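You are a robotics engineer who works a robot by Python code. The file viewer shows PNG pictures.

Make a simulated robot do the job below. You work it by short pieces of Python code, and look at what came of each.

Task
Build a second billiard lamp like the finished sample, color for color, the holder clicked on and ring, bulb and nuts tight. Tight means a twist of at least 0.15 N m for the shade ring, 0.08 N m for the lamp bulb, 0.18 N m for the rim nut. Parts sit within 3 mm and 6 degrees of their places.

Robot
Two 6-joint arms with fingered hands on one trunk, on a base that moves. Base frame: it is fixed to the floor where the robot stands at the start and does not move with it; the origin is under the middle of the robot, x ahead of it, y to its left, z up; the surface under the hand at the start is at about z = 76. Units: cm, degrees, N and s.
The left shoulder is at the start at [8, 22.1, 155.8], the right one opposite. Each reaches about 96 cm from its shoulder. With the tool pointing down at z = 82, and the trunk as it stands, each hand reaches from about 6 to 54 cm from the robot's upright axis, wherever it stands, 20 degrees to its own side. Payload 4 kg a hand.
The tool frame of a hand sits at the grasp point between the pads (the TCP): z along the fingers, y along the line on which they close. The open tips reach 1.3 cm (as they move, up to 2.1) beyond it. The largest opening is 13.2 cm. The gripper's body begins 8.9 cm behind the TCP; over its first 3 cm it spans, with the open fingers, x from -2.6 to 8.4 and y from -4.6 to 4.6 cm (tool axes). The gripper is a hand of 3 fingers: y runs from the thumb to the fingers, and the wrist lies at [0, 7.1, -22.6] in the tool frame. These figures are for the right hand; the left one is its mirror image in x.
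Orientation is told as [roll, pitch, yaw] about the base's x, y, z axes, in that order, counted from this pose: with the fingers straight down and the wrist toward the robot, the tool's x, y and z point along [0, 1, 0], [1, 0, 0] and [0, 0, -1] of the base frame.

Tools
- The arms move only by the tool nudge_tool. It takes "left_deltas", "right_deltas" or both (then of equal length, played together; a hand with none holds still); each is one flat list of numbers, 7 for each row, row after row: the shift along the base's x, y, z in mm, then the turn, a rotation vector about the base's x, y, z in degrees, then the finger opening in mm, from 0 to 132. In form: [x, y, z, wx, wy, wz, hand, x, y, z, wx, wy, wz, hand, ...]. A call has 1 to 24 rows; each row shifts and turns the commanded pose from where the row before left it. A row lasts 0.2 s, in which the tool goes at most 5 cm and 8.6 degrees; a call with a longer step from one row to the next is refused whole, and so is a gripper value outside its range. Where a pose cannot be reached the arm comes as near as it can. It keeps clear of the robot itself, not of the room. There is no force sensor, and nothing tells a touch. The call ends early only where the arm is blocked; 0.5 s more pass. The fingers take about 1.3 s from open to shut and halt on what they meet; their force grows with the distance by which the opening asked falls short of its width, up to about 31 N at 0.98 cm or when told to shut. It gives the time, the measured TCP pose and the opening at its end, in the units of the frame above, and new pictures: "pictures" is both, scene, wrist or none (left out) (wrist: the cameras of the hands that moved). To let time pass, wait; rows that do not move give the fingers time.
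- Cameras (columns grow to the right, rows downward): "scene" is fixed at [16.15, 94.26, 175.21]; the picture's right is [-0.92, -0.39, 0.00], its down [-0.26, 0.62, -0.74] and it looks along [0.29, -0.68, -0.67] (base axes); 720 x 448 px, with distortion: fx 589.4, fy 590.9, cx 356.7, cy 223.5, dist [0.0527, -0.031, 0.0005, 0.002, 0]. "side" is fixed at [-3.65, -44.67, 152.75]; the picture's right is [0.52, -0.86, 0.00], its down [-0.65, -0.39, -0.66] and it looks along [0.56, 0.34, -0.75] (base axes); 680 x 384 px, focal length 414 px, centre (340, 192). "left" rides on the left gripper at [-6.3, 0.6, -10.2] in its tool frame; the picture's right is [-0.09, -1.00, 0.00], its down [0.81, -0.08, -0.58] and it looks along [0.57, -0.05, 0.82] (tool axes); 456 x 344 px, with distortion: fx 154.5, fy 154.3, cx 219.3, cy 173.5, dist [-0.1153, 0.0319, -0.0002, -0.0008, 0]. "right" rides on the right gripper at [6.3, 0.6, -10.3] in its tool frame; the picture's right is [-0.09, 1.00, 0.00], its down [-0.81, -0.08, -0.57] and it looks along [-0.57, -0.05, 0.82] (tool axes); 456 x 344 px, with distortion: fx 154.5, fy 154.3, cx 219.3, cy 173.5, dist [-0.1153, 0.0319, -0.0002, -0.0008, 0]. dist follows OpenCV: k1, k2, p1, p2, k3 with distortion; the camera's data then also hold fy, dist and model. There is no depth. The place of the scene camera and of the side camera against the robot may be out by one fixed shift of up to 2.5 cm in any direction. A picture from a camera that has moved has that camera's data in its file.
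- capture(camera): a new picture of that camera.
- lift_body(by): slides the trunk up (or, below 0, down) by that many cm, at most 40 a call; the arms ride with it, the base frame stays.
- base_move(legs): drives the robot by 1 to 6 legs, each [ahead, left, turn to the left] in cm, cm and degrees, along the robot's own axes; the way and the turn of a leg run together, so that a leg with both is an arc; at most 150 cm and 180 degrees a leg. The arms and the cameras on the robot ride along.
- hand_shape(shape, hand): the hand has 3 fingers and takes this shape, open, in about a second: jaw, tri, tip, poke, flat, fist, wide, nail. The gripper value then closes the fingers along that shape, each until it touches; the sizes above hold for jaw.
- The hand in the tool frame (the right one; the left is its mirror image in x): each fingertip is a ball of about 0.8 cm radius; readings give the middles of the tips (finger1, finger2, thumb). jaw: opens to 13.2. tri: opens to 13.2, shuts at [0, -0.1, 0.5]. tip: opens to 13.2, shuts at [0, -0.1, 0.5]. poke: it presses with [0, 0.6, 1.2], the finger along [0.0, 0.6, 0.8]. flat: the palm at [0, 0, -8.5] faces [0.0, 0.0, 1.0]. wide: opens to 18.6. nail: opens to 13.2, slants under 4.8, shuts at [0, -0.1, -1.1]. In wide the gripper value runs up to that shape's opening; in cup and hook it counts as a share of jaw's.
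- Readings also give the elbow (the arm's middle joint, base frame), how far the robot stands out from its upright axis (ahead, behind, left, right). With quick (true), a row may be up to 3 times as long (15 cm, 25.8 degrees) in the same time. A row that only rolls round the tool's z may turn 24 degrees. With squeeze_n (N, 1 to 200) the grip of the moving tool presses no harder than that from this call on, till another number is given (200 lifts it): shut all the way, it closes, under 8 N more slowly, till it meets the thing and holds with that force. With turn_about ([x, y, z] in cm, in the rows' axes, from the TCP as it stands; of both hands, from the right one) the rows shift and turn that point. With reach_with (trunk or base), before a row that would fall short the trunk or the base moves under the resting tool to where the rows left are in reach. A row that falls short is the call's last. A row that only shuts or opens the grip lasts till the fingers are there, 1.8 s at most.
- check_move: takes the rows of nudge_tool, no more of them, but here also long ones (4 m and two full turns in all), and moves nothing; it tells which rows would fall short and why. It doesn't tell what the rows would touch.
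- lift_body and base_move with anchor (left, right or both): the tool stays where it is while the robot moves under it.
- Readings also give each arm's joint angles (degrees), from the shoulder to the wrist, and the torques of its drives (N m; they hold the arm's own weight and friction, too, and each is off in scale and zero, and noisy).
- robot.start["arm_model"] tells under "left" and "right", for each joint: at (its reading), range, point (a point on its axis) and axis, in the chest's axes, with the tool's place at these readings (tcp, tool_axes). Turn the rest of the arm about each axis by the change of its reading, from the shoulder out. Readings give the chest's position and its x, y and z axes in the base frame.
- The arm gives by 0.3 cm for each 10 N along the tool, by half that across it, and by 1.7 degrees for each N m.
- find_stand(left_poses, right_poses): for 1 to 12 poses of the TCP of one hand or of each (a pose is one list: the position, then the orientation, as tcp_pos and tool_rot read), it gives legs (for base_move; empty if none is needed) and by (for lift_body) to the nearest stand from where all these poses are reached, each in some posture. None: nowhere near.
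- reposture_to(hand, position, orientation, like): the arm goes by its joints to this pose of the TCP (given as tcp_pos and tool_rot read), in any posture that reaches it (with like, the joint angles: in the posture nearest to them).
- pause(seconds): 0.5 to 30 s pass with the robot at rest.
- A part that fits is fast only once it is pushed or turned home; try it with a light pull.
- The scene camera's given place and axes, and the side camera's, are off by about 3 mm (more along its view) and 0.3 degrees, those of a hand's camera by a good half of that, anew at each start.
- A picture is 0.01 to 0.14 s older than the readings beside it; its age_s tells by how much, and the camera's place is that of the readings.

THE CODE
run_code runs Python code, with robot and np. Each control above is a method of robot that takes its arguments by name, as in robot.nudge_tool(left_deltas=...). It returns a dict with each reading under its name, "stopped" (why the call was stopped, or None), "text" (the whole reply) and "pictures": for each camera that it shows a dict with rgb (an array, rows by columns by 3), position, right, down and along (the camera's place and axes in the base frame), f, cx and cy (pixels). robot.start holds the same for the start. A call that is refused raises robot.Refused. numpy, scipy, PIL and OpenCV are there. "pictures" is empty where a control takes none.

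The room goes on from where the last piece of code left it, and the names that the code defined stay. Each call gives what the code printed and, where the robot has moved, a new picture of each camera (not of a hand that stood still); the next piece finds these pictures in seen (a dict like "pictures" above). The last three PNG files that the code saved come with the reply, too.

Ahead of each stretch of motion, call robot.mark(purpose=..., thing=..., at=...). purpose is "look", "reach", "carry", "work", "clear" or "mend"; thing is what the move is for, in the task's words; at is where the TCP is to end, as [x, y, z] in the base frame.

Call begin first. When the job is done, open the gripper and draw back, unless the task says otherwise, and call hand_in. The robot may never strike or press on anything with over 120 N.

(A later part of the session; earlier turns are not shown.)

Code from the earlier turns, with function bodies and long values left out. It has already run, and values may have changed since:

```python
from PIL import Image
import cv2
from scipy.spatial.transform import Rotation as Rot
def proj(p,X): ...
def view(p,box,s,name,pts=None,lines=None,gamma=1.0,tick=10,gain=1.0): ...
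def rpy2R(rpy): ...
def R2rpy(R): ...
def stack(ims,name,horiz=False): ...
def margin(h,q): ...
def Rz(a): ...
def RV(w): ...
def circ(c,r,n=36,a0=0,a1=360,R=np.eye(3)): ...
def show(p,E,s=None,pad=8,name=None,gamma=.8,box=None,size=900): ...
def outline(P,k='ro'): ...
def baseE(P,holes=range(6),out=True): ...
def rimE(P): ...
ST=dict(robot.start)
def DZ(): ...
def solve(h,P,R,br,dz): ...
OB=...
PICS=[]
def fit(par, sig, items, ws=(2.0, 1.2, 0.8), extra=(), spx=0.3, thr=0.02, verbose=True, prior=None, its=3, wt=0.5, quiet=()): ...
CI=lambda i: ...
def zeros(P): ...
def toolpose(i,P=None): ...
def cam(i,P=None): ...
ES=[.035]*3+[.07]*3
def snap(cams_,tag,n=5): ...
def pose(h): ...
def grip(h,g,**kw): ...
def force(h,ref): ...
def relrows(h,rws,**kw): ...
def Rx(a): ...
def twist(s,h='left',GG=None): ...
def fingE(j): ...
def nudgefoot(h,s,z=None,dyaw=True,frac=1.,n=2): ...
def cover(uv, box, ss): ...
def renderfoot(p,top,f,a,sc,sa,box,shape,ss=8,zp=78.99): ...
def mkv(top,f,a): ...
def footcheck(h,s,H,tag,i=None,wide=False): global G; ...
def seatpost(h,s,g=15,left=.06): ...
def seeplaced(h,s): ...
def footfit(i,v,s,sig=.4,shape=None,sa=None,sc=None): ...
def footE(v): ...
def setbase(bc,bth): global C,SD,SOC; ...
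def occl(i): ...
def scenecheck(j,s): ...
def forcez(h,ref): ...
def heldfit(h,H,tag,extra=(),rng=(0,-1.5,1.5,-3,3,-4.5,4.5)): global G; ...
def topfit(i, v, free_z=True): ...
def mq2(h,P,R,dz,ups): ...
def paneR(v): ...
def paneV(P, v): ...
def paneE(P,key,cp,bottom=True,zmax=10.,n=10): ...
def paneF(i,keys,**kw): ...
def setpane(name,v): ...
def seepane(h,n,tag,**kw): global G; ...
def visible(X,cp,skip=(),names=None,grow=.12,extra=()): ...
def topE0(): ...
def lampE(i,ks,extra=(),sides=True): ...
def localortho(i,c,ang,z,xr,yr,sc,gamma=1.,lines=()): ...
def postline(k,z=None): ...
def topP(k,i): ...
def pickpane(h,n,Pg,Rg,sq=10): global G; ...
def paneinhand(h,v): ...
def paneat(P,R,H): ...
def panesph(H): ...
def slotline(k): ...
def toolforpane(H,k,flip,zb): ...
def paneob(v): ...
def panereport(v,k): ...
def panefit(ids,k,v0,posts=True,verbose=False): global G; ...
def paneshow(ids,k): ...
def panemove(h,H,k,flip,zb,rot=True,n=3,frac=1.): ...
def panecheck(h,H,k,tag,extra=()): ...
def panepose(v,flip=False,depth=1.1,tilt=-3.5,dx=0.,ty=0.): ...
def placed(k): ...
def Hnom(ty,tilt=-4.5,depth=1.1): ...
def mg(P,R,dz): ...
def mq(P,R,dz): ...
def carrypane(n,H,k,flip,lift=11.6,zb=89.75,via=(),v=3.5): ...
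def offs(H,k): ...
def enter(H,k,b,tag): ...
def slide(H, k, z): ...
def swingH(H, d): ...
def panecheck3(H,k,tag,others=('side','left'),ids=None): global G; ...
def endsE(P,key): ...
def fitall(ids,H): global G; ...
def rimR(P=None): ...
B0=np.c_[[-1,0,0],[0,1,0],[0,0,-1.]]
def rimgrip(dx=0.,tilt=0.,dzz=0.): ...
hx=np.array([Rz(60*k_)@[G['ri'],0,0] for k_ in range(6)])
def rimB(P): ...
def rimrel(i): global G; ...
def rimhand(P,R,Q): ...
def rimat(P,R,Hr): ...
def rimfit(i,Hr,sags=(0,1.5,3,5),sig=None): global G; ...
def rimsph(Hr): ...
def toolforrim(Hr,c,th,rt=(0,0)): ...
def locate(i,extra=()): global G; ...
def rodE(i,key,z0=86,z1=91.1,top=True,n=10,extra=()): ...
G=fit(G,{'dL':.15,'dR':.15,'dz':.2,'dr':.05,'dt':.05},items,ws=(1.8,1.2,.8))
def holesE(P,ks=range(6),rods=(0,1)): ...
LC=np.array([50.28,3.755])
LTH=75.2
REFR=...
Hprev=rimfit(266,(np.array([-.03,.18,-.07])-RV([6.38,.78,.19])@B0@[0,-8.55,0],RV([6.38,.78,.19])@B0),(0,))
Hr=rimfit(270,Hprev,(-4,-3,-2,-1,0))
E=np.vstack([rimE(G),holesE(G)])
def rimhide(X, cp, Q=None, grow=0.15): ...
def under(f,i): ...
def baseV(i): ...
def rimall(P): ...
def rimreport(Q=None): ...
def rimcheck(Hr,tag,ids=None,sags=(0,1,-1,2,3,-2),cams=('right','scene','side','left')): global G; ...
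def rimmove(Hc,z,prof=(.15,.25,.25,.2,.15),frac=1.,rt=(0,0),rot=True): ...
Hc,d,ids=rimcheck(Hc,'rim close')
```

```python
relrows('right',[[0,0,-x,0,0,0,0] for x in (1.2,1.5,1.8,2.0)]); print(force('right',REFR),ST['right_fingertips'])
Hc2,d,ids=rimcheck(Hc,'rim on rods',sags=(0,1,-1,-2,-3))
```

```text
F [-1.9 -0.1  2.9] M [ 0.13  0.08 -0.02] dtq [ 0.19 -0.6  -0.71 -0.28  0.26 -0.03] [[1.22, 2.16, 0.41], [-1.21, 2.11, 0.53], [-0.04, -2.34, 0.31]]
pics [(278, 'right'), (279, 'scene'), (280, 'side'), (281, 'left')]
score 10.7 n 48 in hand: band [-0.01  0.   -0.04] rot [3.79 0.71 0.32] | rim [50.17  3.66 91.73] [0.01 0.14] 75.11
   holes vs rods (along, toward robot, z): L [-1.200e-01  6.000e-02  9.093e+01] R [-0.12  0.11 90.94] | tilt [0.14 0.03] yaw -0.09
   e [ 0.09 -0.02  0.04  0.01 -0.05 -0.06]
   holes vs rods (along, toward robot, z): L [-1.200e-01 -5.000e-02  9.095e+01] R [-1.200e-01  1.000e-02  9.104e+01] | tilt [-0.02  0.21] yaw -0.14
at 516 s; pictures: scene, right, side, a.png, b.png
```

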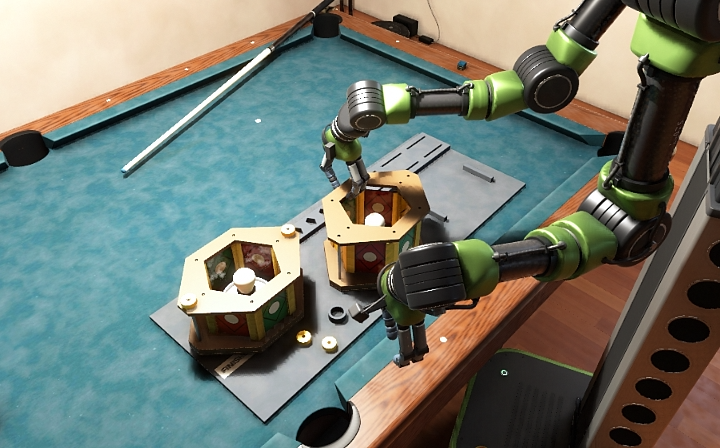

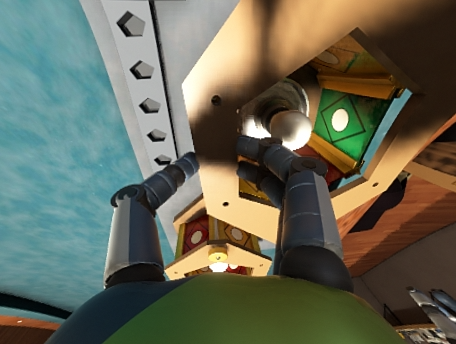

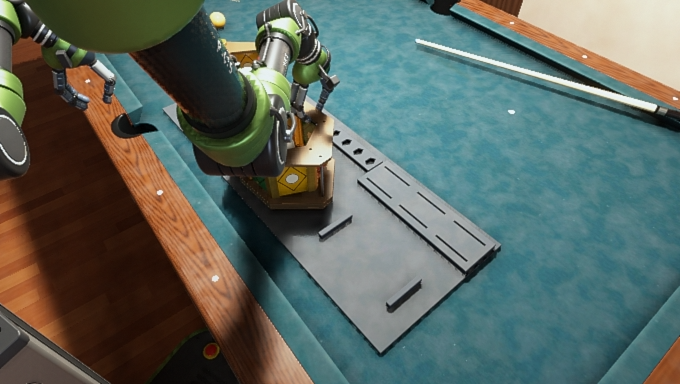

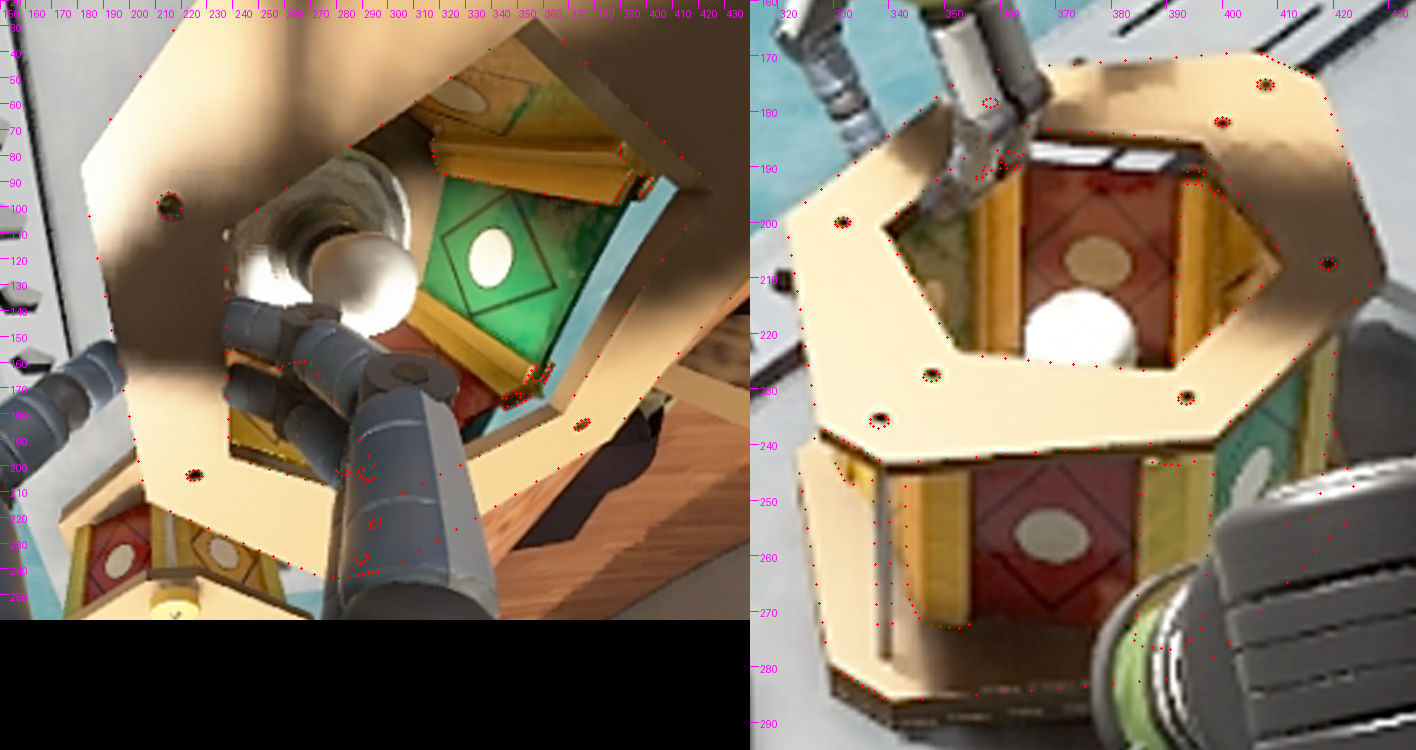

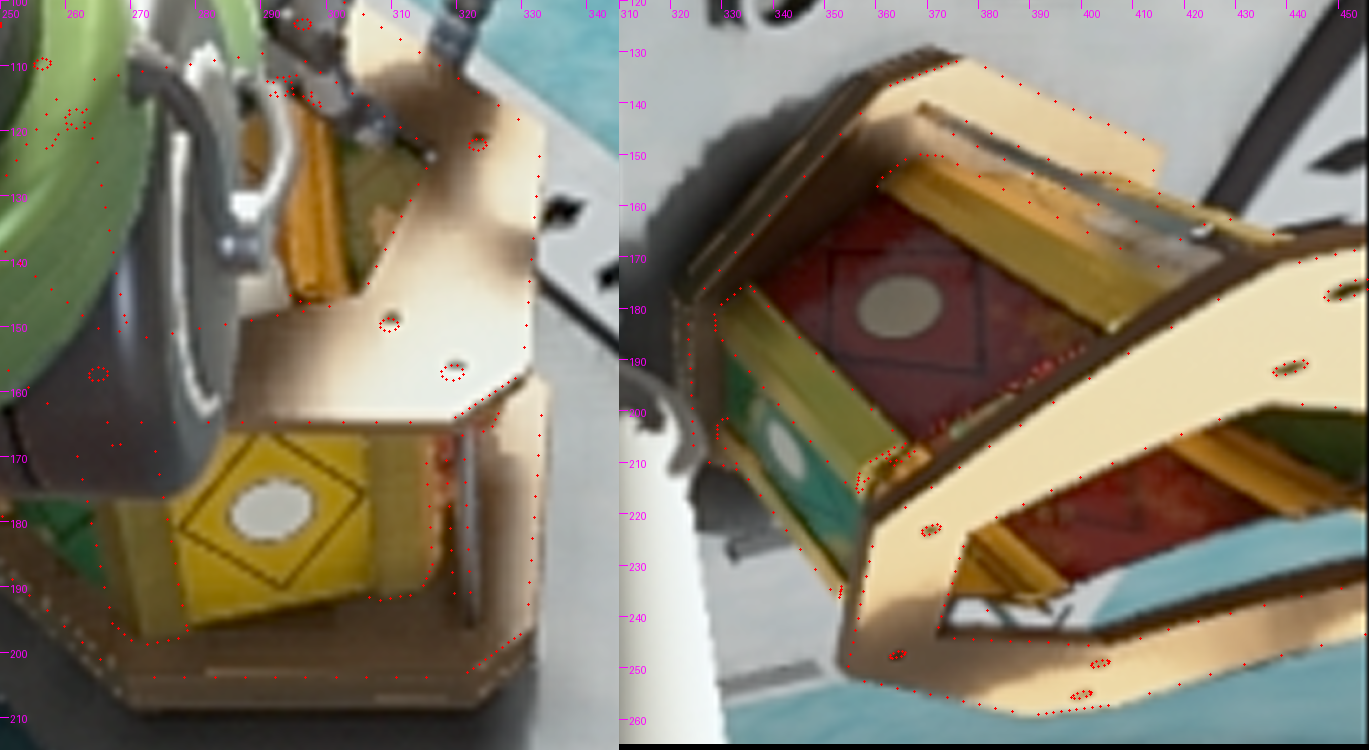

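```python
o=Rz(LTH)@[.9,.2,0]
relrows('right',[[o[0],o[1],-1.5,0,0,0,0]]+[[0,0,-x,0,0,0,0] for x in (2.5,2.5,2.2,1.5)]); print(force('right',REFR),ST['right_fingertips'])
Hc2,d,ids=rimcheck(Hc2,'rim above pins',sags=(0,1,-1,-2,-3))
```

```text
F [-2.2 -0.7  2.4] M [ 0.18 -0.02 -0.01] dtq [-0.04  0.38 -0.77 -0.2   0.29 -0.01] [[1.22, 2.16, 0.41], [-1.21, 2.11, 0.53], [-0.04, -2.34, 0.31]]
pics [(282, 'right'), (283, 'scene'), (284, 'side'), (285, 'left')]
score 10.9 n 49 in hand: band [-0.02  0.   -0.04] rot [3.82 0.78 0.25] | rim [50.25  3.74 90.72] [-0.08  0.2 ] 75.16
   holes vs rods (along, toward robot, z): L [-2.000e-02  2.000e-02  8.989e+01] R [-2.000e-02  4.000e-02  8.995e+01] | tilt [0.17 0.12] yaw -0.04
   e [ 0.09 -0.03  0.02  0.01 -0.07 -0.02]
   holes vs rods (along, toward robot, z): L [-3.000e-02 -8.000e-02  8.991e+01] R [-3.000e-02 -6.000e-02  8.999e+01] | tilt [0.03 0.19] yaw -0.05
at 517 s; pictures: scene, right, side, a.png, b.png
```

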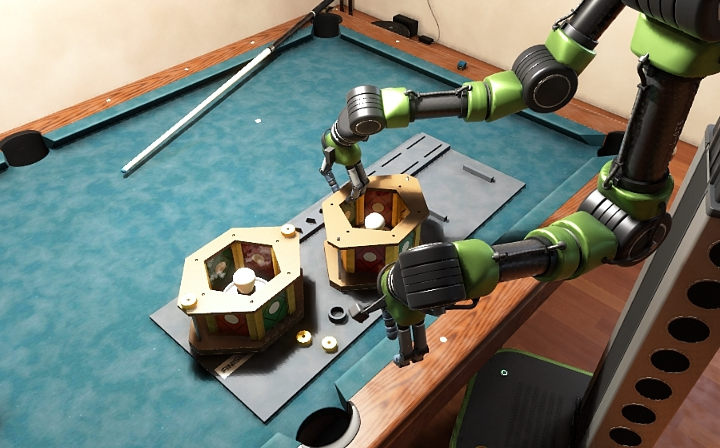

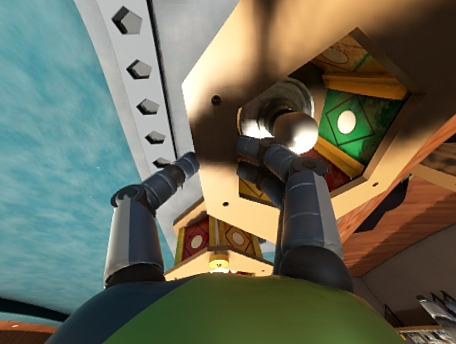

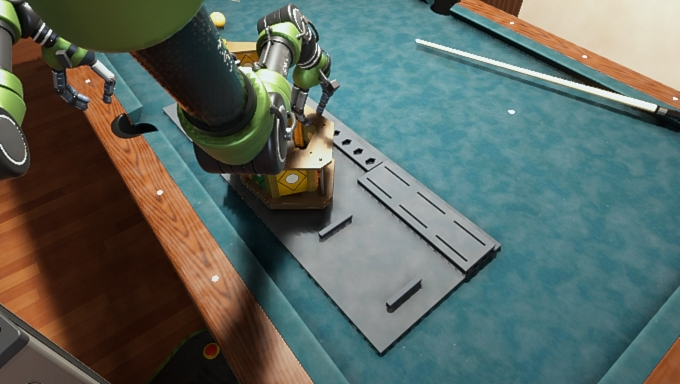

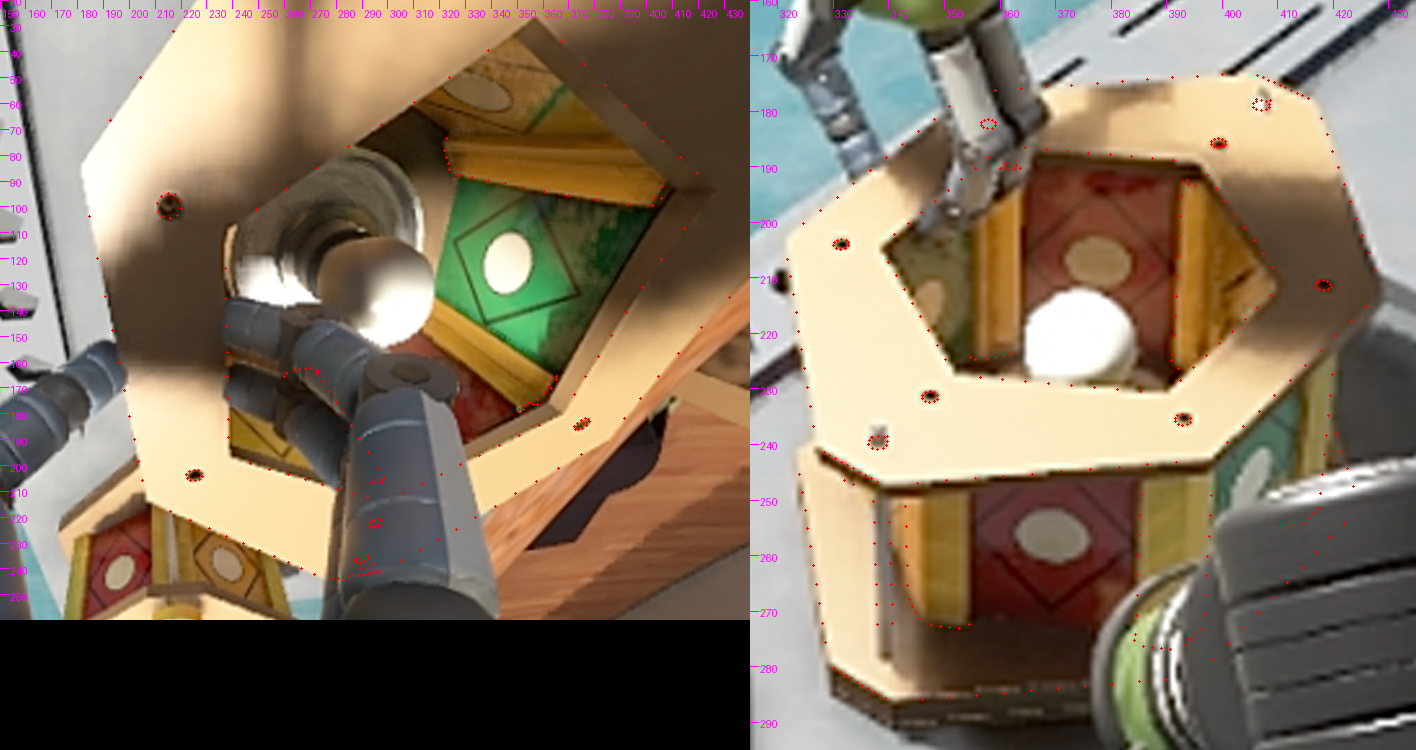

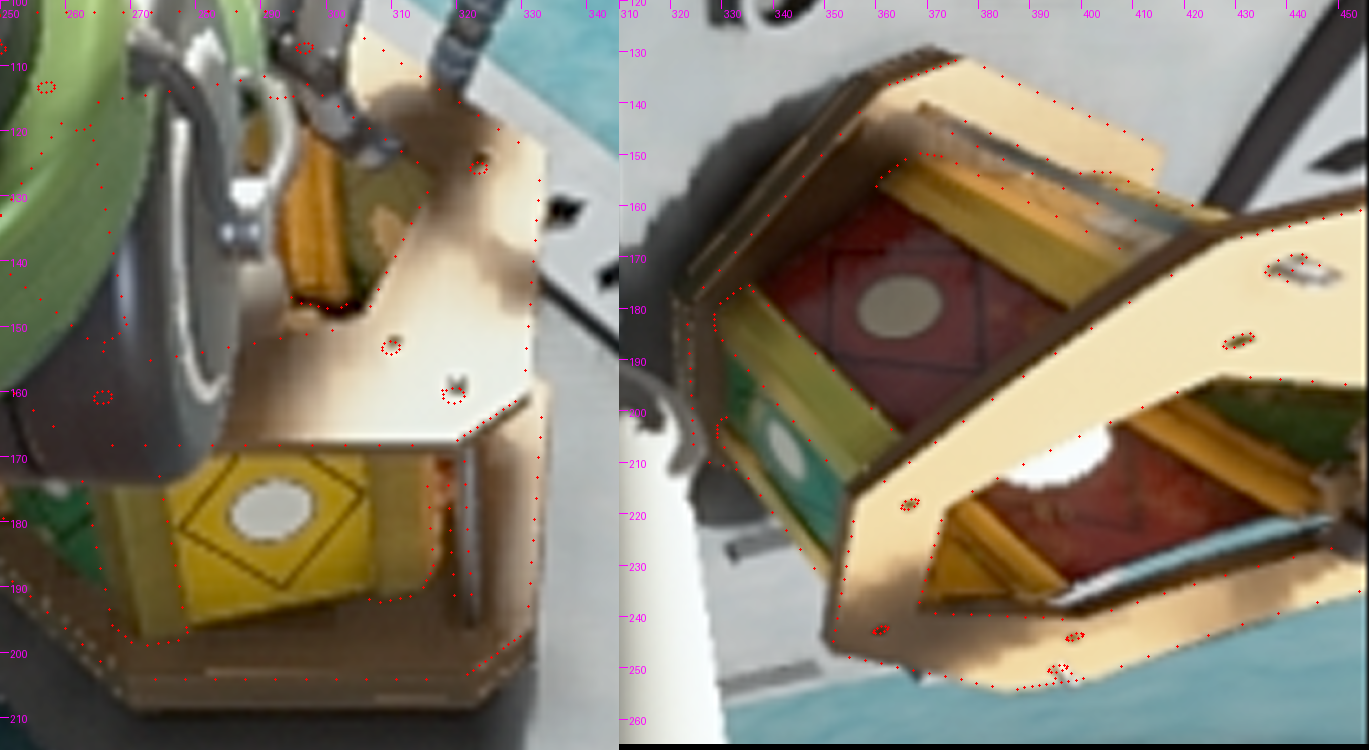

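```python
o=Rz(LTH)@[.2,.3,0]
relrows('right',[[o[0],o[1],-1.5,0,0,0,0]]+[[0,0,-x,0,0,0,0] for x in (1.8,1.8)]); print(force('right',REFR),ST['right_fingertips'])
Hc3,d,ids=rimcheck(Hc2,'rim on pins',sags=(0,1,-1,-2,-3))
if d[:,2].max()<89.6 and np.abs(G['rt']).max()<.6 and forcez('right',REFR)<5:
    dn=(d[:,2].mean()-88.99)*10+1.0
    relrows('right',[[0,0,-dn*f,0,0,0,0] for f in (.35,.35,.3)]); print(force('right',REFR),ST['right_fingertips'])
    Hc3,d,ids=rimcheck(Hc3,'rim seated',sags=(0,1,-1,-2,-3))
```

```text
F [-1.5 -1.7  2.6] M [0.25 0.05 0.06] dtq [-0.8   0.18 -0.85 -0.05  0.27  0.09] [[1.22, 2.16, 0.41], [-1.21, 2.11, 0.53], [-0.04, -2.34, 0.31]]
pics [(286, 'right'), (287, 'scene'), (288, 'side'), (289, 'left')]
score 11.5 n 51 in hand: band [-0.02 -0.   -0.04] rot [3.72 0.63 0.18] | rim [50.21  3.79 90.23] [0.16 0.21] 75.14
   holes vs rods (along, toward robot, z): L [1.000e-02 6.000e-02 8.945e+01] R [1.000e-02 9.000e-02 8.941e+01] | tilt [ 0.25 -0.1 ] yaw -0.06
   e [ 0.07 -0.02  0.07  0.01 -0.02 -0.02]
   holes vs rods (along, toward robot, z): L [ 1.000e-02 -1.000e-02  8.951e+01] R [1.000e-02 2.000e-02 8.953e+01] | tilt [0.12 0.05] yaw -0.06
F [-3.1 -3.1 10.6] M [ 0.4  -0.06  0.09] dtq [-1.25 -2.4  -4.08  0.26  0.26  0.17] [[1.22, 2.16, 0.41], [-1.21, 2.11, 0.53], [-0.04, -2.34, 0.31]]
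pics [(290, 'right'), (291, 'scene'), (292, 'side'), (293, 'left')]
score 11.6 n 51 in hand: band [-0.02  0.   -0.08] rot [3.72 0.72 0.12] | rim [50.25  3.77 89.88] [0.02 0.12] 75.22
   holes vs rods (along, toward robot, z): L [1.000e-02 4.000e-02 8.908e+01] R [1.000e-02 3.000e-02 8.909e+01] | tilt [0.12 0.02] yaw 0.02
   e [ 0.08  0.01  0.06  0.03 -0.02 -0.05]
   holes vs rods (along, toward robot, z): L [ 3.000e-02 -5.000e-02  8.914e+01] R [ 3.000e-02 -5.000e-02  8.919e+01] | tilt [0.04 0.12] yaw -0.01
at 519 s; pictures: scene, right, side, a.png, b.png
```

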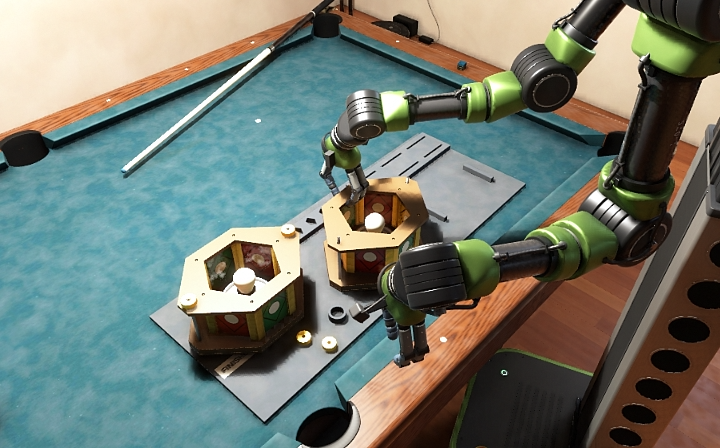

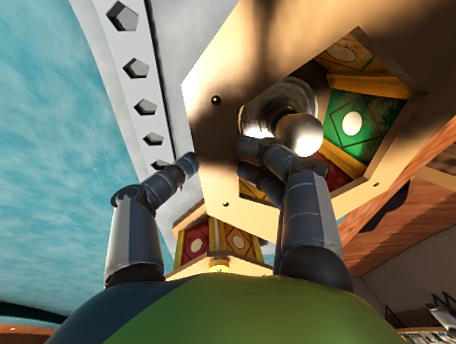

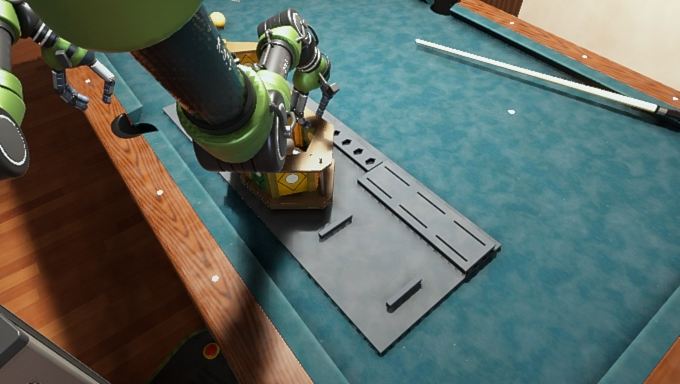

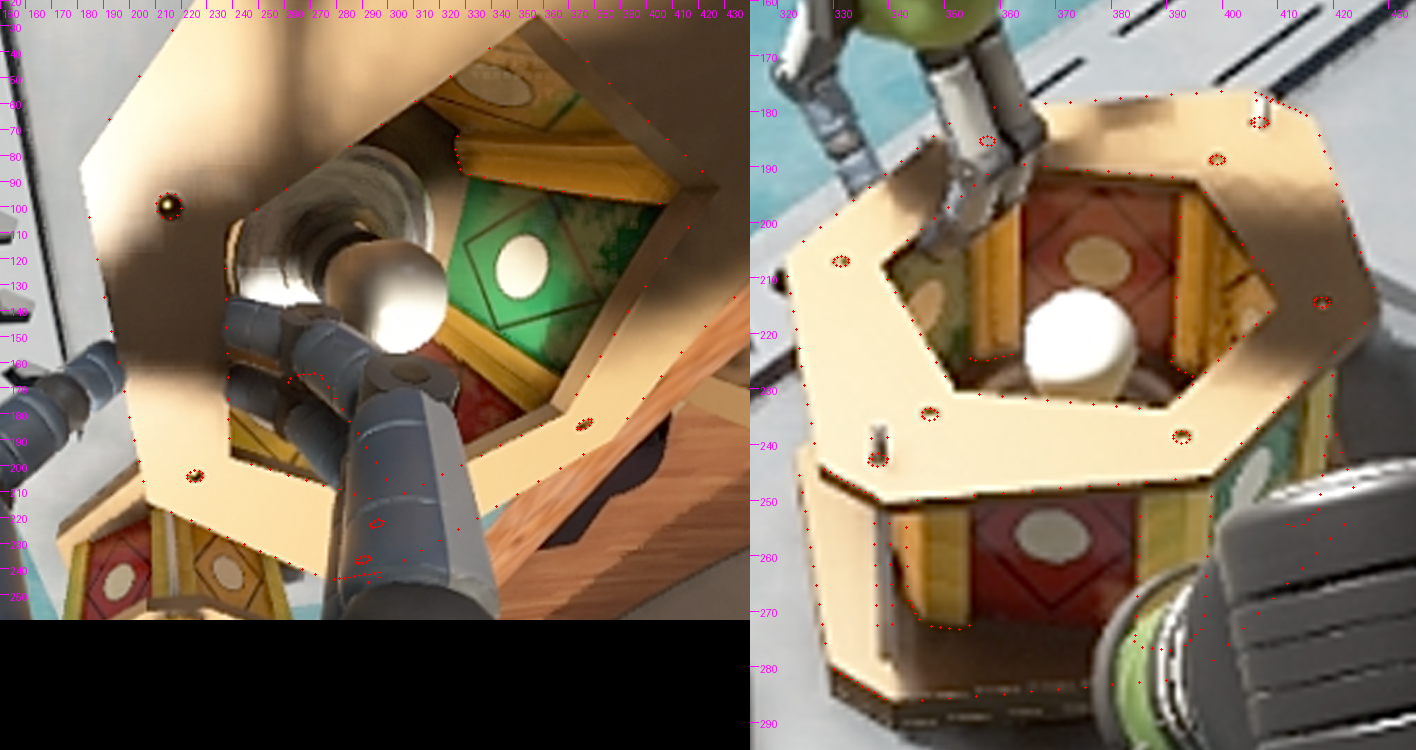

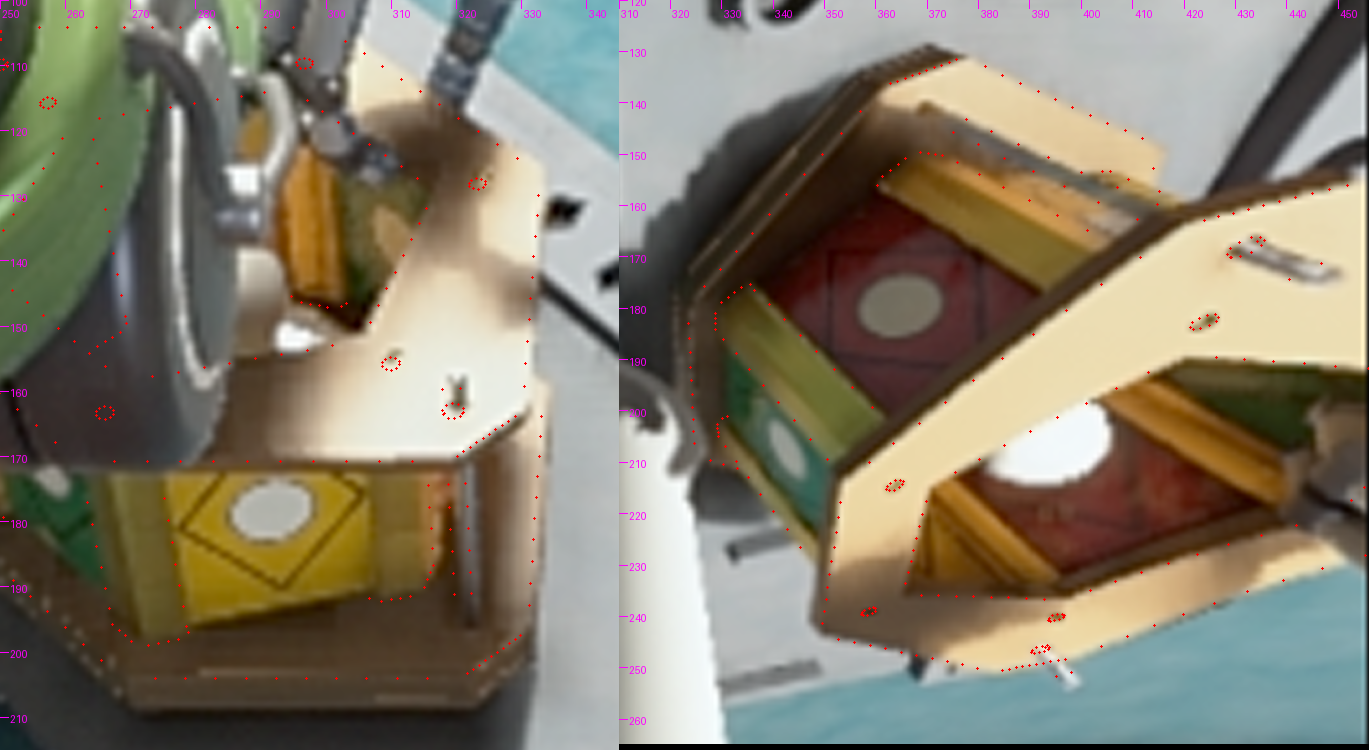

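```python
for j in list(range(45,80))+list(range(90,118)):
    p=PICS[j]
    if p['cam']=='left': s_=p['st']; print(j,p['tag'],s_['left_tcp_pos'],s_['left_tool_rot'],s_['left_width'],s_.get('left_hand shape',''),twist(s_))
print([k_ for k_ in ST])
ims=[]
for j in (21,243,240,229,293):
    for key in ('n1','n2'):
        c=proj(cam(j),np.array([G[key]]))[0]; r=20
        ims.append(view(cam(j),(c[0]-r,c[1]-r,c[0]+r,c[1]+r),8,None,gamma=.8))
W=Image.new('RGB',(1600,640)); [W.paste(im,(320*(n_//2),320*(n_%2))) for n_,im in enumerate(ims)]; W.save('a.png')
ims=[]
for j in (255,256,257,270,219):
    c=proj(cam(j),np.array([[64.7,17.4,90.7]]))[0]; r=25
    ims.append(view(cam(j),(c[0]-r,c[1]-r,c[0]+r,c[1]+r),7,None,gamma=.8))
stack(ims,'b.png',True)
```

```text
45 ring started [50.25, 3.55, 84.55] [-0.2, -1.6, 139.9] 4.7  twist(cw+) 0.08 +-0.08  Fx -0.1 Mx -0.11
46 ring started 2 [50.34, 3.57, 84.26] [-0.2, -1.7, 139.9] 4.72  twist(cw+) -0.03 +-0.08  Fx -0.2 Mx -0.04
47 ring at thread [50.38, 3.71, 82.47] [-0.2, -1.5, 139.9] 4.77  twist(cw+) 0.03 +-0.08  Fx 1.6 Mx 0.03
48 ring turn 1 [50.25, 3.94, 82.34] [-0.5, -1.6, -9.6] 4.77  twist(cw+) 0.02 +-0.07  Fx -0.9 Mx -0.78
49 ring turn 2 [50.33, 3.73, 82.25] [-0.4, -1.9, 168.4] 4.7  twist(cw+) 0.18 +-0.09  Fx 1.5 Mx -0.10
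50 ring regrip open [50.28, 3.81, 82.38] [0.1, -1.5, 125.0] 5.91  twist(cw+) 0.06 +-0.07  Fx 0.4 Mx 0.17
51 ring regripped [50.44, 3.81, 82.12] [0.1, -1.5, 125.0] 4.61  twist(cw+) -0.11 +-0.07  Fx 0.1 Mx -0.09
52 ring turn 3 [50.14, 3.91, 82.2] [-0.3, -1.5, -35.0] 4.58  twist(cw+) 0.02 +-0.07  Fx -1.6 Mx -0.44
53 ring turn 4 [50.36, 3.86, 81.98] [-0.2, -1.6, 166.9] 4.56  twist(cw+) 0.09 +-0.09  Fx 1.5 Mx -0.23
54 ring regripped 2 [50.35, 3.76, 82.06] [0.1, -1.3, 137.8] 4.57  twist(cw+) -0.04 +-0.08  Fx 0.2 Mx 0.00
55 ring turn 5 [50.2, 3.91, 82.09] [0.2, -1.0, -56.8] 4.47  twist(cw+) -0.02 +-0.06  Fx -3.1 Mx -0.56
56 ring turn 6 [50.42, 3.87, 81.95] [0.2, -0.9, 172.9] 4.44  twist(cw+) 0.15 +-0.09  Fx 2.7 Mx -0.18
57 ring regripped 3 [50.22, 3.77, 82.02] [0.1, -1.1, 85.0] 4.7  twist(cw+) -0.03 +-0.06  Fx 0.1 Mx -0.42
58 ring turn 7 [50.14, 3.92, 81.93] [-0.1, -0.9, 12.4] 4.66  twist(cw+) 0.01 +-0.06  Fx -0.1 Mx -0.20
59 ring turn 8 [50.25, 3.99, 81.93] [-0.2, -0.8, -62.8] 4.65  twist(cw+) 0.20 +-0.06  Fx 3.1 Mx -0.13
60 ring turn 9 [50.44, 3.84, 81.99] [-0.3, -1.0, 173.5] 4.62  twist(cw+) 0.25 +-0.09  Fx 2.3 Mx -0.33
61 ring open [50.39, 3.79, 81.96] [-0.2, -1.0, 173.4] 6.01  twist(cw+) -0.08 +-0.09  Fx -0.7 Mx 0.08
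62 ring open 2 [50.25, 3.61, 81.86] [0.2, -0.9, 82.0] 5.89  twist(cw+) -0.05 +-0.06  Fx -0.7 Mx 0.26
63 ring regripped 4 [50.25, 3.63, 82.0] [0.2, -1.1, 82.0] 4.68  twist(cw+) -0.02 +-0.06  Fx 0.8 Mx -0.05
64 ring turn 10 [50.01, 3.72, 82.02] [0.4, -1.0, 36.4] 4.63  twist(cw+) 0.04 +-0.06  Fx 0.3 Mx -0.02
65 ring turn 3N [50.06, 3.97, 81.98] [0.2, -1.1, 22.3] 4.69  twist(cw+) 0.06 +-0.06  Fx 1.3 Mx -0.17
66 ring pulled [49.99, 3.82, 81.99] [0.3, -1.1, 22.3] 4.54  twist(cw+) -0.06 +-0.06  Fx 1.6 Mx 0.40
67 stack pressed [50.25, 4.01, 81.85] [0.0, -0.4, 22.1] 4.88  twist(cw+) 0.25 +-0.06  Fx -5.1 Mx -3.96
68 holder neck gripped [50.07, 3.83, 83.2] [0.2, -1.3, 22.1] 3.02  twist(cw+) -0.07 +-0.06  Fx -0.3 Mx -0.11
69 holder neck turned [50.09, 3.85, 83.2] [0.2, -1.0, 8.1] 3.02  twist(cw+) 0.04 +-0.06  Fx -1.1 Mx -0.08
70 thumb over holder [50.28, 3.93, 82.15] [0.2, -1.2, 136.2] 5.97  twist(cw+) 0.01 +-0.08  Fx 0.4 Mx -0.00
73 ring held [50.27, 3.66, 82.1] [0.4, -1.2, 136.3] 4.72  twist(cw+) -0.10 +-0.08  Fx 0.2 Mx -0.08
74 ring tighten [50.26, 3.65, 82.1] [0.4, -1.0, 120.4] 4.71  twist(cw+) 0.16 +-0.07  Fx -0.9 Mx 0.16
75 ring tighten [50.26, 3.71, 82.09] [0.5, -1.2, 104.7] 4.66  twist(cw+) 0.33 +-0.06  Fx -1.6 Mx 0.06
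76 ring tighten 3 [50.19, 3.71, 82.19] [0.2, -1.2, 94.4] 4.71  twist(cw+) 0.22 +-0.06  Fx -1.4 Mx -0.19
77 ring tighten 4 [50.15, 3.85, 82.05] [0.1, -1.1, 77.6] 4.75  twist(cw+) 0.17 +-0.06  Fx -1.7 Mx -0.19
78 ring tighten 5 [50.1, 3.85, 82.06] [0.5, -1.0, 68.9] 4.69  twist(cw+) 0.32 +-0.06  Fx -3.0 Mx -0.24
79 ring done [50.29, 3.67, 85.22] [0.3, -1.0, 68.3] 5.76  twist(cw+) -0.10 +-0.06  Fx 0.0 Mx 0.06
90 bulb in bore [50.38, 3.74, 88.21] [0.1, -1.2, 139.6] 3.7  twist(cw+) -0.06 +-0.08  Fx -0.3 Mx -0.02
93 bulb in bore again [50.38, 3.74, 88.21] [0.1, -1.2, 139.6] 3.7  twist(cw+) -0.06 +-0.08  Fx -0.3 Mx -0.02
96 bulb lower [50.34, 3.76, 87.77] [0.0, -1.2, 139.6] 3.74  twist(cw+) 0.14 +-0.08  Fx 1.0 Mx -0.07
99 bulb stroke 1 [50.37, 3.89, 87.47] [0.0, -1.1, 175.0] 3.75  twist(cw+) 0.07 +-0.08  Fx -0.4 Mx 0.16
102 bulb stroke 2 [50.4, 3.83, 87.24] [-0.3, -1.1, 169.1] 3.82  twist(cw+) -0.08 +-0.09  Fx -1.7 Mx 0.20
105 bulb stroke 3 [50.48, 3.84, 86.58] [-0.1, -1.1, 169.1] 3.72  twist(cw+) -0.10 +-0.09  Fx 0.2 Mx 0.15
108 thumb over ring [50.4, 3.64, 86.72] [0.0, -1.2, 147.0] 3.91  twist(cw+) -0.01 +-0.09  Fx -0.2 Mx -0.03
111 before bulb tighten [50.31, 3.57, 86.71] [0.0, -1.3, 147.0] 3.9  twist(cw+) 0.14 +-0.09  Fx 1.9 Mx 0.15
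113 bulb tighten 1 [50.19, 3.74, 86.73] [0.1, -1.2, 103.9] 3.87  twist(cw+) 0.06 +-0.06  Fx -0.5 Mx 0.01
115 bulb tighten 2 [50.06, 3.73, 86.8] [0.1, -1.2, 63.2] 3.67  twist(cw+) 0.05 +-0.06  Fx -0.4 Mx 0.26
117 bulb tighten 3 [50.07, 3.78, 86.78] [0.1, -1.1, 51.3] 3.71  twist(cw+) 0.19 +-0.06  Fx -0.2 Mx -0.45
['stopped', 'text', 'clock', 'left_tcp_pos', 'left_tool_rot', 'left_width', 'left_shape', 'left_fingertips', 'left_joint angles', 'left_joint torques', 'left_elbow', 'right_tcp_pos', 'right_tool_rot', 'right_width', 'right_shape', 'right_fingertips', 'right_joint angles', 'right_joint torques', 'right_elbow', 'trunk travel left (down, up)', 'robot x, y, heading', 'stands out', 'chest position', 'chest axes', 'pictures', 'arm_model', "left joints allow a turn about the tool's z of", "right joints allow a turn about the tool's z of"]
at 519 s; pictures: a.png, b.png
```

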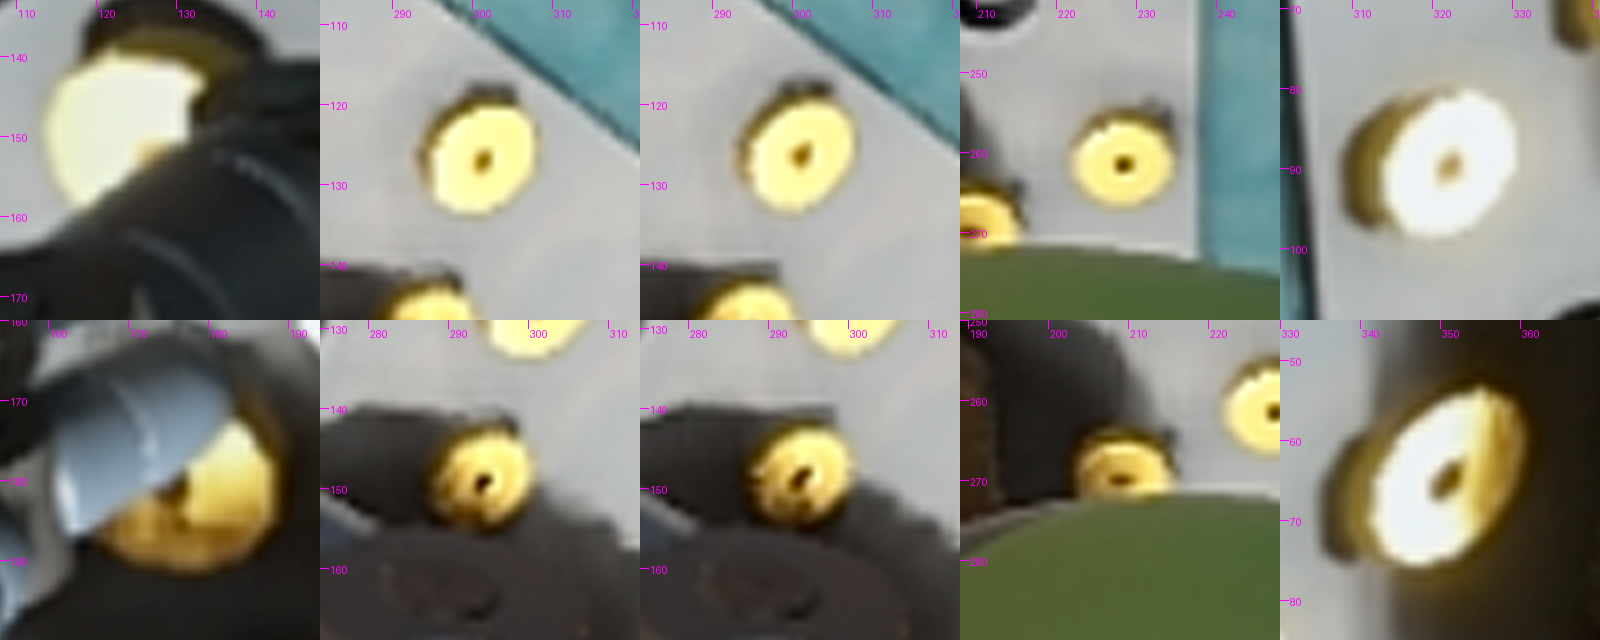

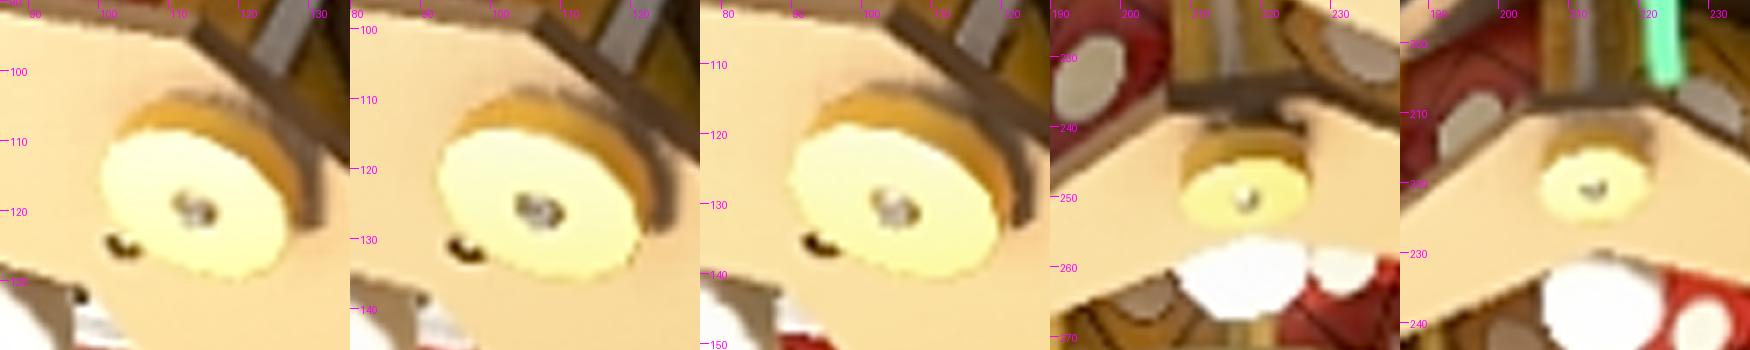

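```python
print(ST['trunk travel left (down, up)'],DZ())
rodL=np.r_[LC,0]+Rz(LTH)@[12.6,0,0]; rodR=np.r_[LC,0]+Rz(LTH)@[-12.6,0,0]; print(rodL,rodR)
def Rn(yaw,tilt=-1.5): return rpy2R([0,0,yaw])@Rx(tilt)
print(R2rpy(Rn(140)))
for nm,rod in (('L',rodL),('R',rodR)):
    for z in (92.6,91.2):
        for dz in (-4,-1,1,2.6):
            o=[]
            for yaw in range(170,-220,-20):
                q=solve('left',np.r_[rod[:2],z],Rn(yaw),0,dz); o.append('  x' if q is None else '%3d'%margin('left',q))
            print(nm,z,'%4.1f'%dz,' '.join(o))
print('           ',' '.join('%3d'%y for y in range(170,-220,-20)))
for key in ('n1','n2'):
    for dz in (-4,-1,1,2.6):
        o=[]
        for yaw in (170,150,130,110,-90,-108,-125):
            q=solve('left',np.r_[G[key][:2],78.1],Rn(yaw),0,dz); o.append('  x' if q is None else '%3d(%d)'%(margin('left',q),q[3]))
        print(key,dz,o)
```

```text
[-77.2, 6.8] -4.069999999999993
[53.49861655 15.9369747   0.        ] [47.06138345 -8.4269747   0.        ]
[  0.   -1.5 140. ]
L 92.6 -4.0  -4  20  42  31  20   9   0  -8 -13 -14 -12  -6   1  11  22  34  38  15  -4  20
L 92.6 -1.0  -4  22  45  35  24  13   3  -3  -7  -8  -6  -1   5  15  26  38  40  16  -4  22
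L 92.6  1.0  -4  24  47  38  26  16   6   0  -3  -4  -3   1   8  18  29  41  42  17  -4  24
L 92.6  2.6  -4  25  49  40  29  18   9   3   0  -1   0   4  11  20  31  43  44  18  -4  25
L 91.2 -4.0  -4  21  44  33  21  10   1  -5 -10 -11  -9  -4   3  13  24  36  39  15  -4  21
L 91.2 -1.0  -4  23  47  37  26  15   6   0  -5  -6  -4   0   7  17  28  40  42  17  -4  23
L 91.2  1.0  -4  25  49  40  28  18   9   2   0  -2   0   4  11  20  31  43  43  18  -4  25
L 91.2  2.6  -4  26  50  42  31  20  12   6   2   1   3   7  13  22  33  45  45  19  -4  26
R 92.6 -4.0  27   2   7  32  39  28  16   6  -1  -7  -9  -9  -6   0   8  19  30  41  27   2
R 92.6 -1.0  29   3   9  34  43  32  21  11   3  -1  -3  -3   0   5  13  23  34  45  29   3
R 92.6  1.0  31   3   9  36  46  34  24  14   7   2   0   1   3   8  16  26  37  48  31   3
R 92.6  2.6  32   4  10  37  48  37  26  17  10   6   5   5   7  11  19  28  39  51  32   4
R 91.2 -4.0  28   2   8  33  41  29  18   8   0  -4  -7  -6  -3   2  10  20  32  43  28   2
R 91.2 -1.0  30   3   9  35  45  34  23  13   6   1   0   0   2   7  15  25  36  47  30   3
R 91.2  1.0  32   4  10  37  48  37  26  17  10   6   4   4   6  11  18  28  39  50  32   4
R 91.2  2.6  34   4  11  39  50  39  28  20  14  10  10  10  11  15  21  30  41  53  34   4
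            170 150 130 110  90  70  50  30  10 -10 -30 -50 -70 -90 -110 -130 -150 -170 -190 -210
n1 -4 [' 33(72)', ' 59(70)', ' 50(65)', ' 38(60)', ' 41(62)', ' 52(66)', ' 58(70)']
n1 -1 [' 38(64)', ' 59(61)', ' 54(56)', ' 43(50)', ' 46(52)', ' 55(57)', ' 59(61)']
n1 1 [' 42(57)', ' 52(54)', ' 47(49)', ' 40(42)', ' 42(44)', ' 48(50)', ' 52(54)']
n1 2.6 [' 46(52)', ' 46(48)', ' 40(42)', ' 30(32)', ' 34(36)', ' 41(43)', ' 46(48)']
n2 -4 [' 33(61)', ' 56(58)', ' 50(52)', ' 42(45)', ' 45(47)', ' 51(53)', ' 56(58)']
n2 -1 [' 38(51)', ' 45(47)', ' 38(40)', ' 27(29)', ' 30(32)', ' 40(42)', ' 45(47)']
n2 1 [' 41(43)', ' 36(38)', ' 25(27)', '  x', '  x', ' 28(30)', ' 36(38)']
n2 2.6 [' 32(34)', ' 24(26)', '  x', '  x', '  x', '  x', ' 24(26)']
at 519 s; pictures: none, as the robot has not moved
```

```python
robot.mark(purpose='clear',thing='rim',at=[42,-40,96])
grip('right',50)
relrows('right',[[0,0,x,0,0,0,50] for x in (6,12,14,10)])
OB['rim2']=('p',np.array([np.r_[LC,0]+Rz(LTH)@p for p in outline(G)]),89.9)
ids=snap(['right','scene','left'],'rim released'); i=ids[0]
G.update({'rc':np.r_[LC,89.85],'rt':np.zeros(2),'rth':LTH})
Q=fit(G,{'rc':[.2,.2,.2],'rt':[1,1],'rth':.5},[(CI(i),rimall)],ws=(1.5,1.,.7))
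print([k_ for k_ in G if k_[0] not in 'en'])
show(cam(i),rimall(Q),box=(130,0,456,280),size=900,name='a.png',gamma=.6)
```

```text
right width 5.01 tips [[1.2, 3.19, 0.52], [-1.23, 3.27, 0.55], [0.02, -3.32, 0.29]] tcp [58.49, 1.65, 89.47] [-0.6, -3.9, 165.4]
pics [(294, 'right'), (295, 'scene'), (296, 'left')]
n,med: 111:0.13
   rc [50.31  3.79 89.93] +- [0.01 0.01 0.01]
   rt [-0.04  0.08] +- [0.09 0.09]
   rth 75.305 +- [0.06]
['bc', 'bth', 'hl', 'hw', 'rv', 'ro', 'ri', 'rc', 'rth', 'rt', 'sc', 'sth', 'cS', 'cD', 'cL', 'cR', 'dc', 'drh', 'dro', 'dzl', 'dri', 'hc', 'hro', 'hri', 'hfr', 'hfz', 'gc', 'gro', 'gri', 'uc', 'ur', 'he_left', 'he_right', 'hh', 'ht', 'stc', 'str', 'hz', 'gth', 'gR', 'dh', 'dt', 'gh', 'gt', 'ga', 'd2', 'sdz', 'sgz', 'shz', 'tc', 'tth', 'tz', 'tL', 'tW', 'ub', 'ur0', 'uh', 'vb', 'vt', 'ubr', 'ubl', 'pl', 'pw', 'psw', 'psd', 'p0', 'p1', 'p2', 'p3', 'p4', 'p5', 'ph', 'pL', 'sz', 's0', 's1', 's2', 's3', 's4', 's5', 'rT', 'rh', 'rH', 'dL', 'dR', 'dz', 'dr', 'hR']
at 522 s; pictures: scene, right, side, a.png
```

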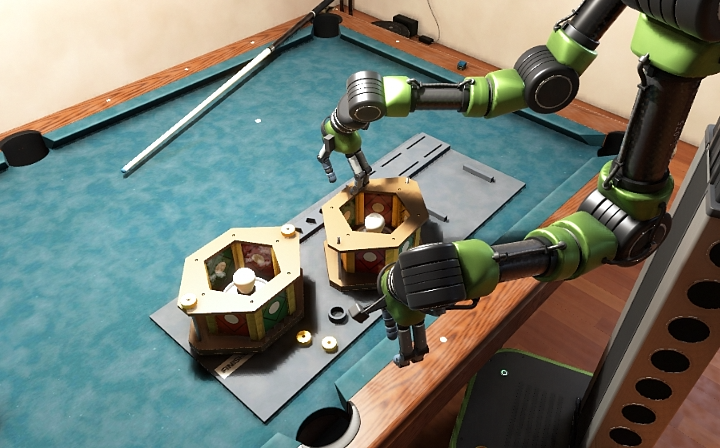

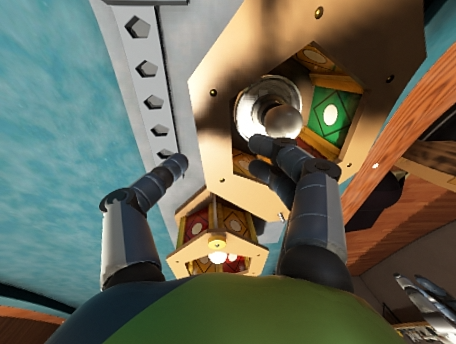

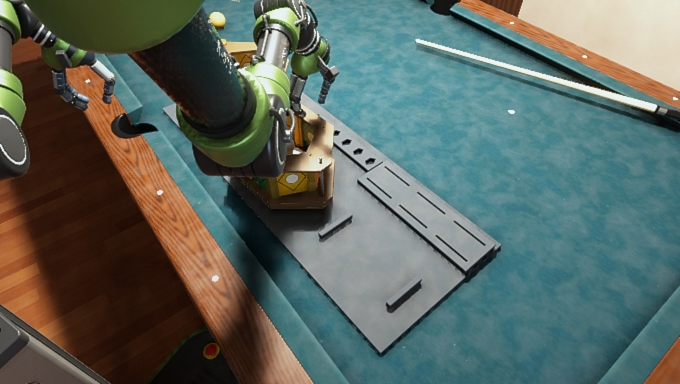

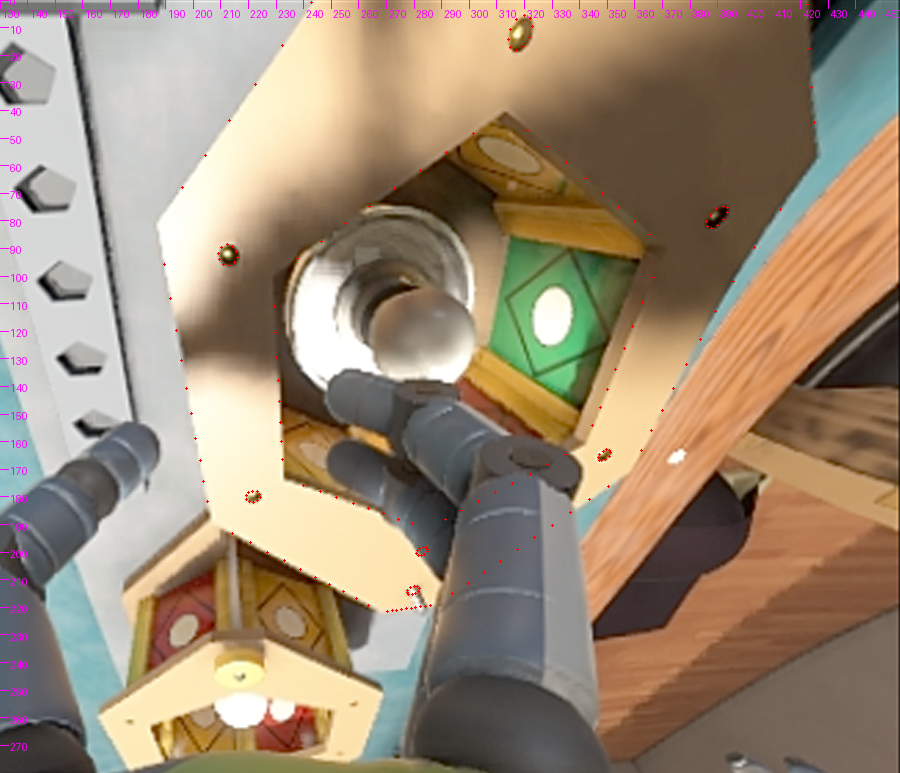

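```python
for k_ in ('rc','rt','rth'): G[k_]=Q[k_]
print(G['sc'],G['sth'])
G['Sc']=np.array(G['sc'],float); G['Sth']=float(G['sth']); G['St']=np.zeros(2)
def sampE(P): return rimall({**{k_:P[k_] for k_ in ('ri','ro','ex','ey','rv','rh','rH','hR')},'rc':P['Sc'],'rt':P['St'],'rth':P['Sth']})
use=[255,256,257,219,220,222,246,249,215]
Q=fit(G,{'Sc':[.3,.3,.3],'St':[.3,.3],'Sth':1.},[(CI(j),sampE) for j in use],ws=(1.5,1.,.7))
for k_ in ('Sc','St','Sth'): G[k_]=Q[k_]
G['sn']=G['Sc']+Rz(G['Sth'])@[-12.6,0,1.25]; print(G['sn']); G['snr']=1.46
Q=fit(G,{'sn':[.3,.3,.3],'snr':.1},[(CI(j),lambda P:circ(P['sn'],P['snr'],20)) for j in (255,256,257,219,220,222,294)],ws=(2,1.2,.8))
stack([show(cam(j),np.vstack([circ(Q['sn'],Q['snr'],20),circ(Q['sn']-[0,0,.8],Q['snr'],20),circ(Q['sn']-[0,0,1.2],Q['snr'],20)]),size=500) for j in (256,257,294)]+[show(cam(256),sampE(Q),size=500)],'a.png',True)
```

```text
[68.22954949 29.53266877 89.82090966] 71.77902303373615
n,med: 143:0.13 140:0.19 135:0.20 154:0.15 156:0.16 145:0.20 76:0.18 68:0.14 39:0.45
   Sc [68.27 29.44 89.87] +- [0.01 0.01 0.01]
   St [0.04 0.02] +- [0.03 0.04]
   Sth 71.712 +- [0.04]
[64.3118286  17.48002707 91.11784118]
n,med: 19:0.21 18:0.23 19:0.20 20:0.15 20:0.18 20:0.22 20:0.34
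   sn [64.33 17.45 91.12] +- [0.01 0.05 0.04]
   snr 1.419 +- [0.01]
at 522 s; pictures: a.png
```

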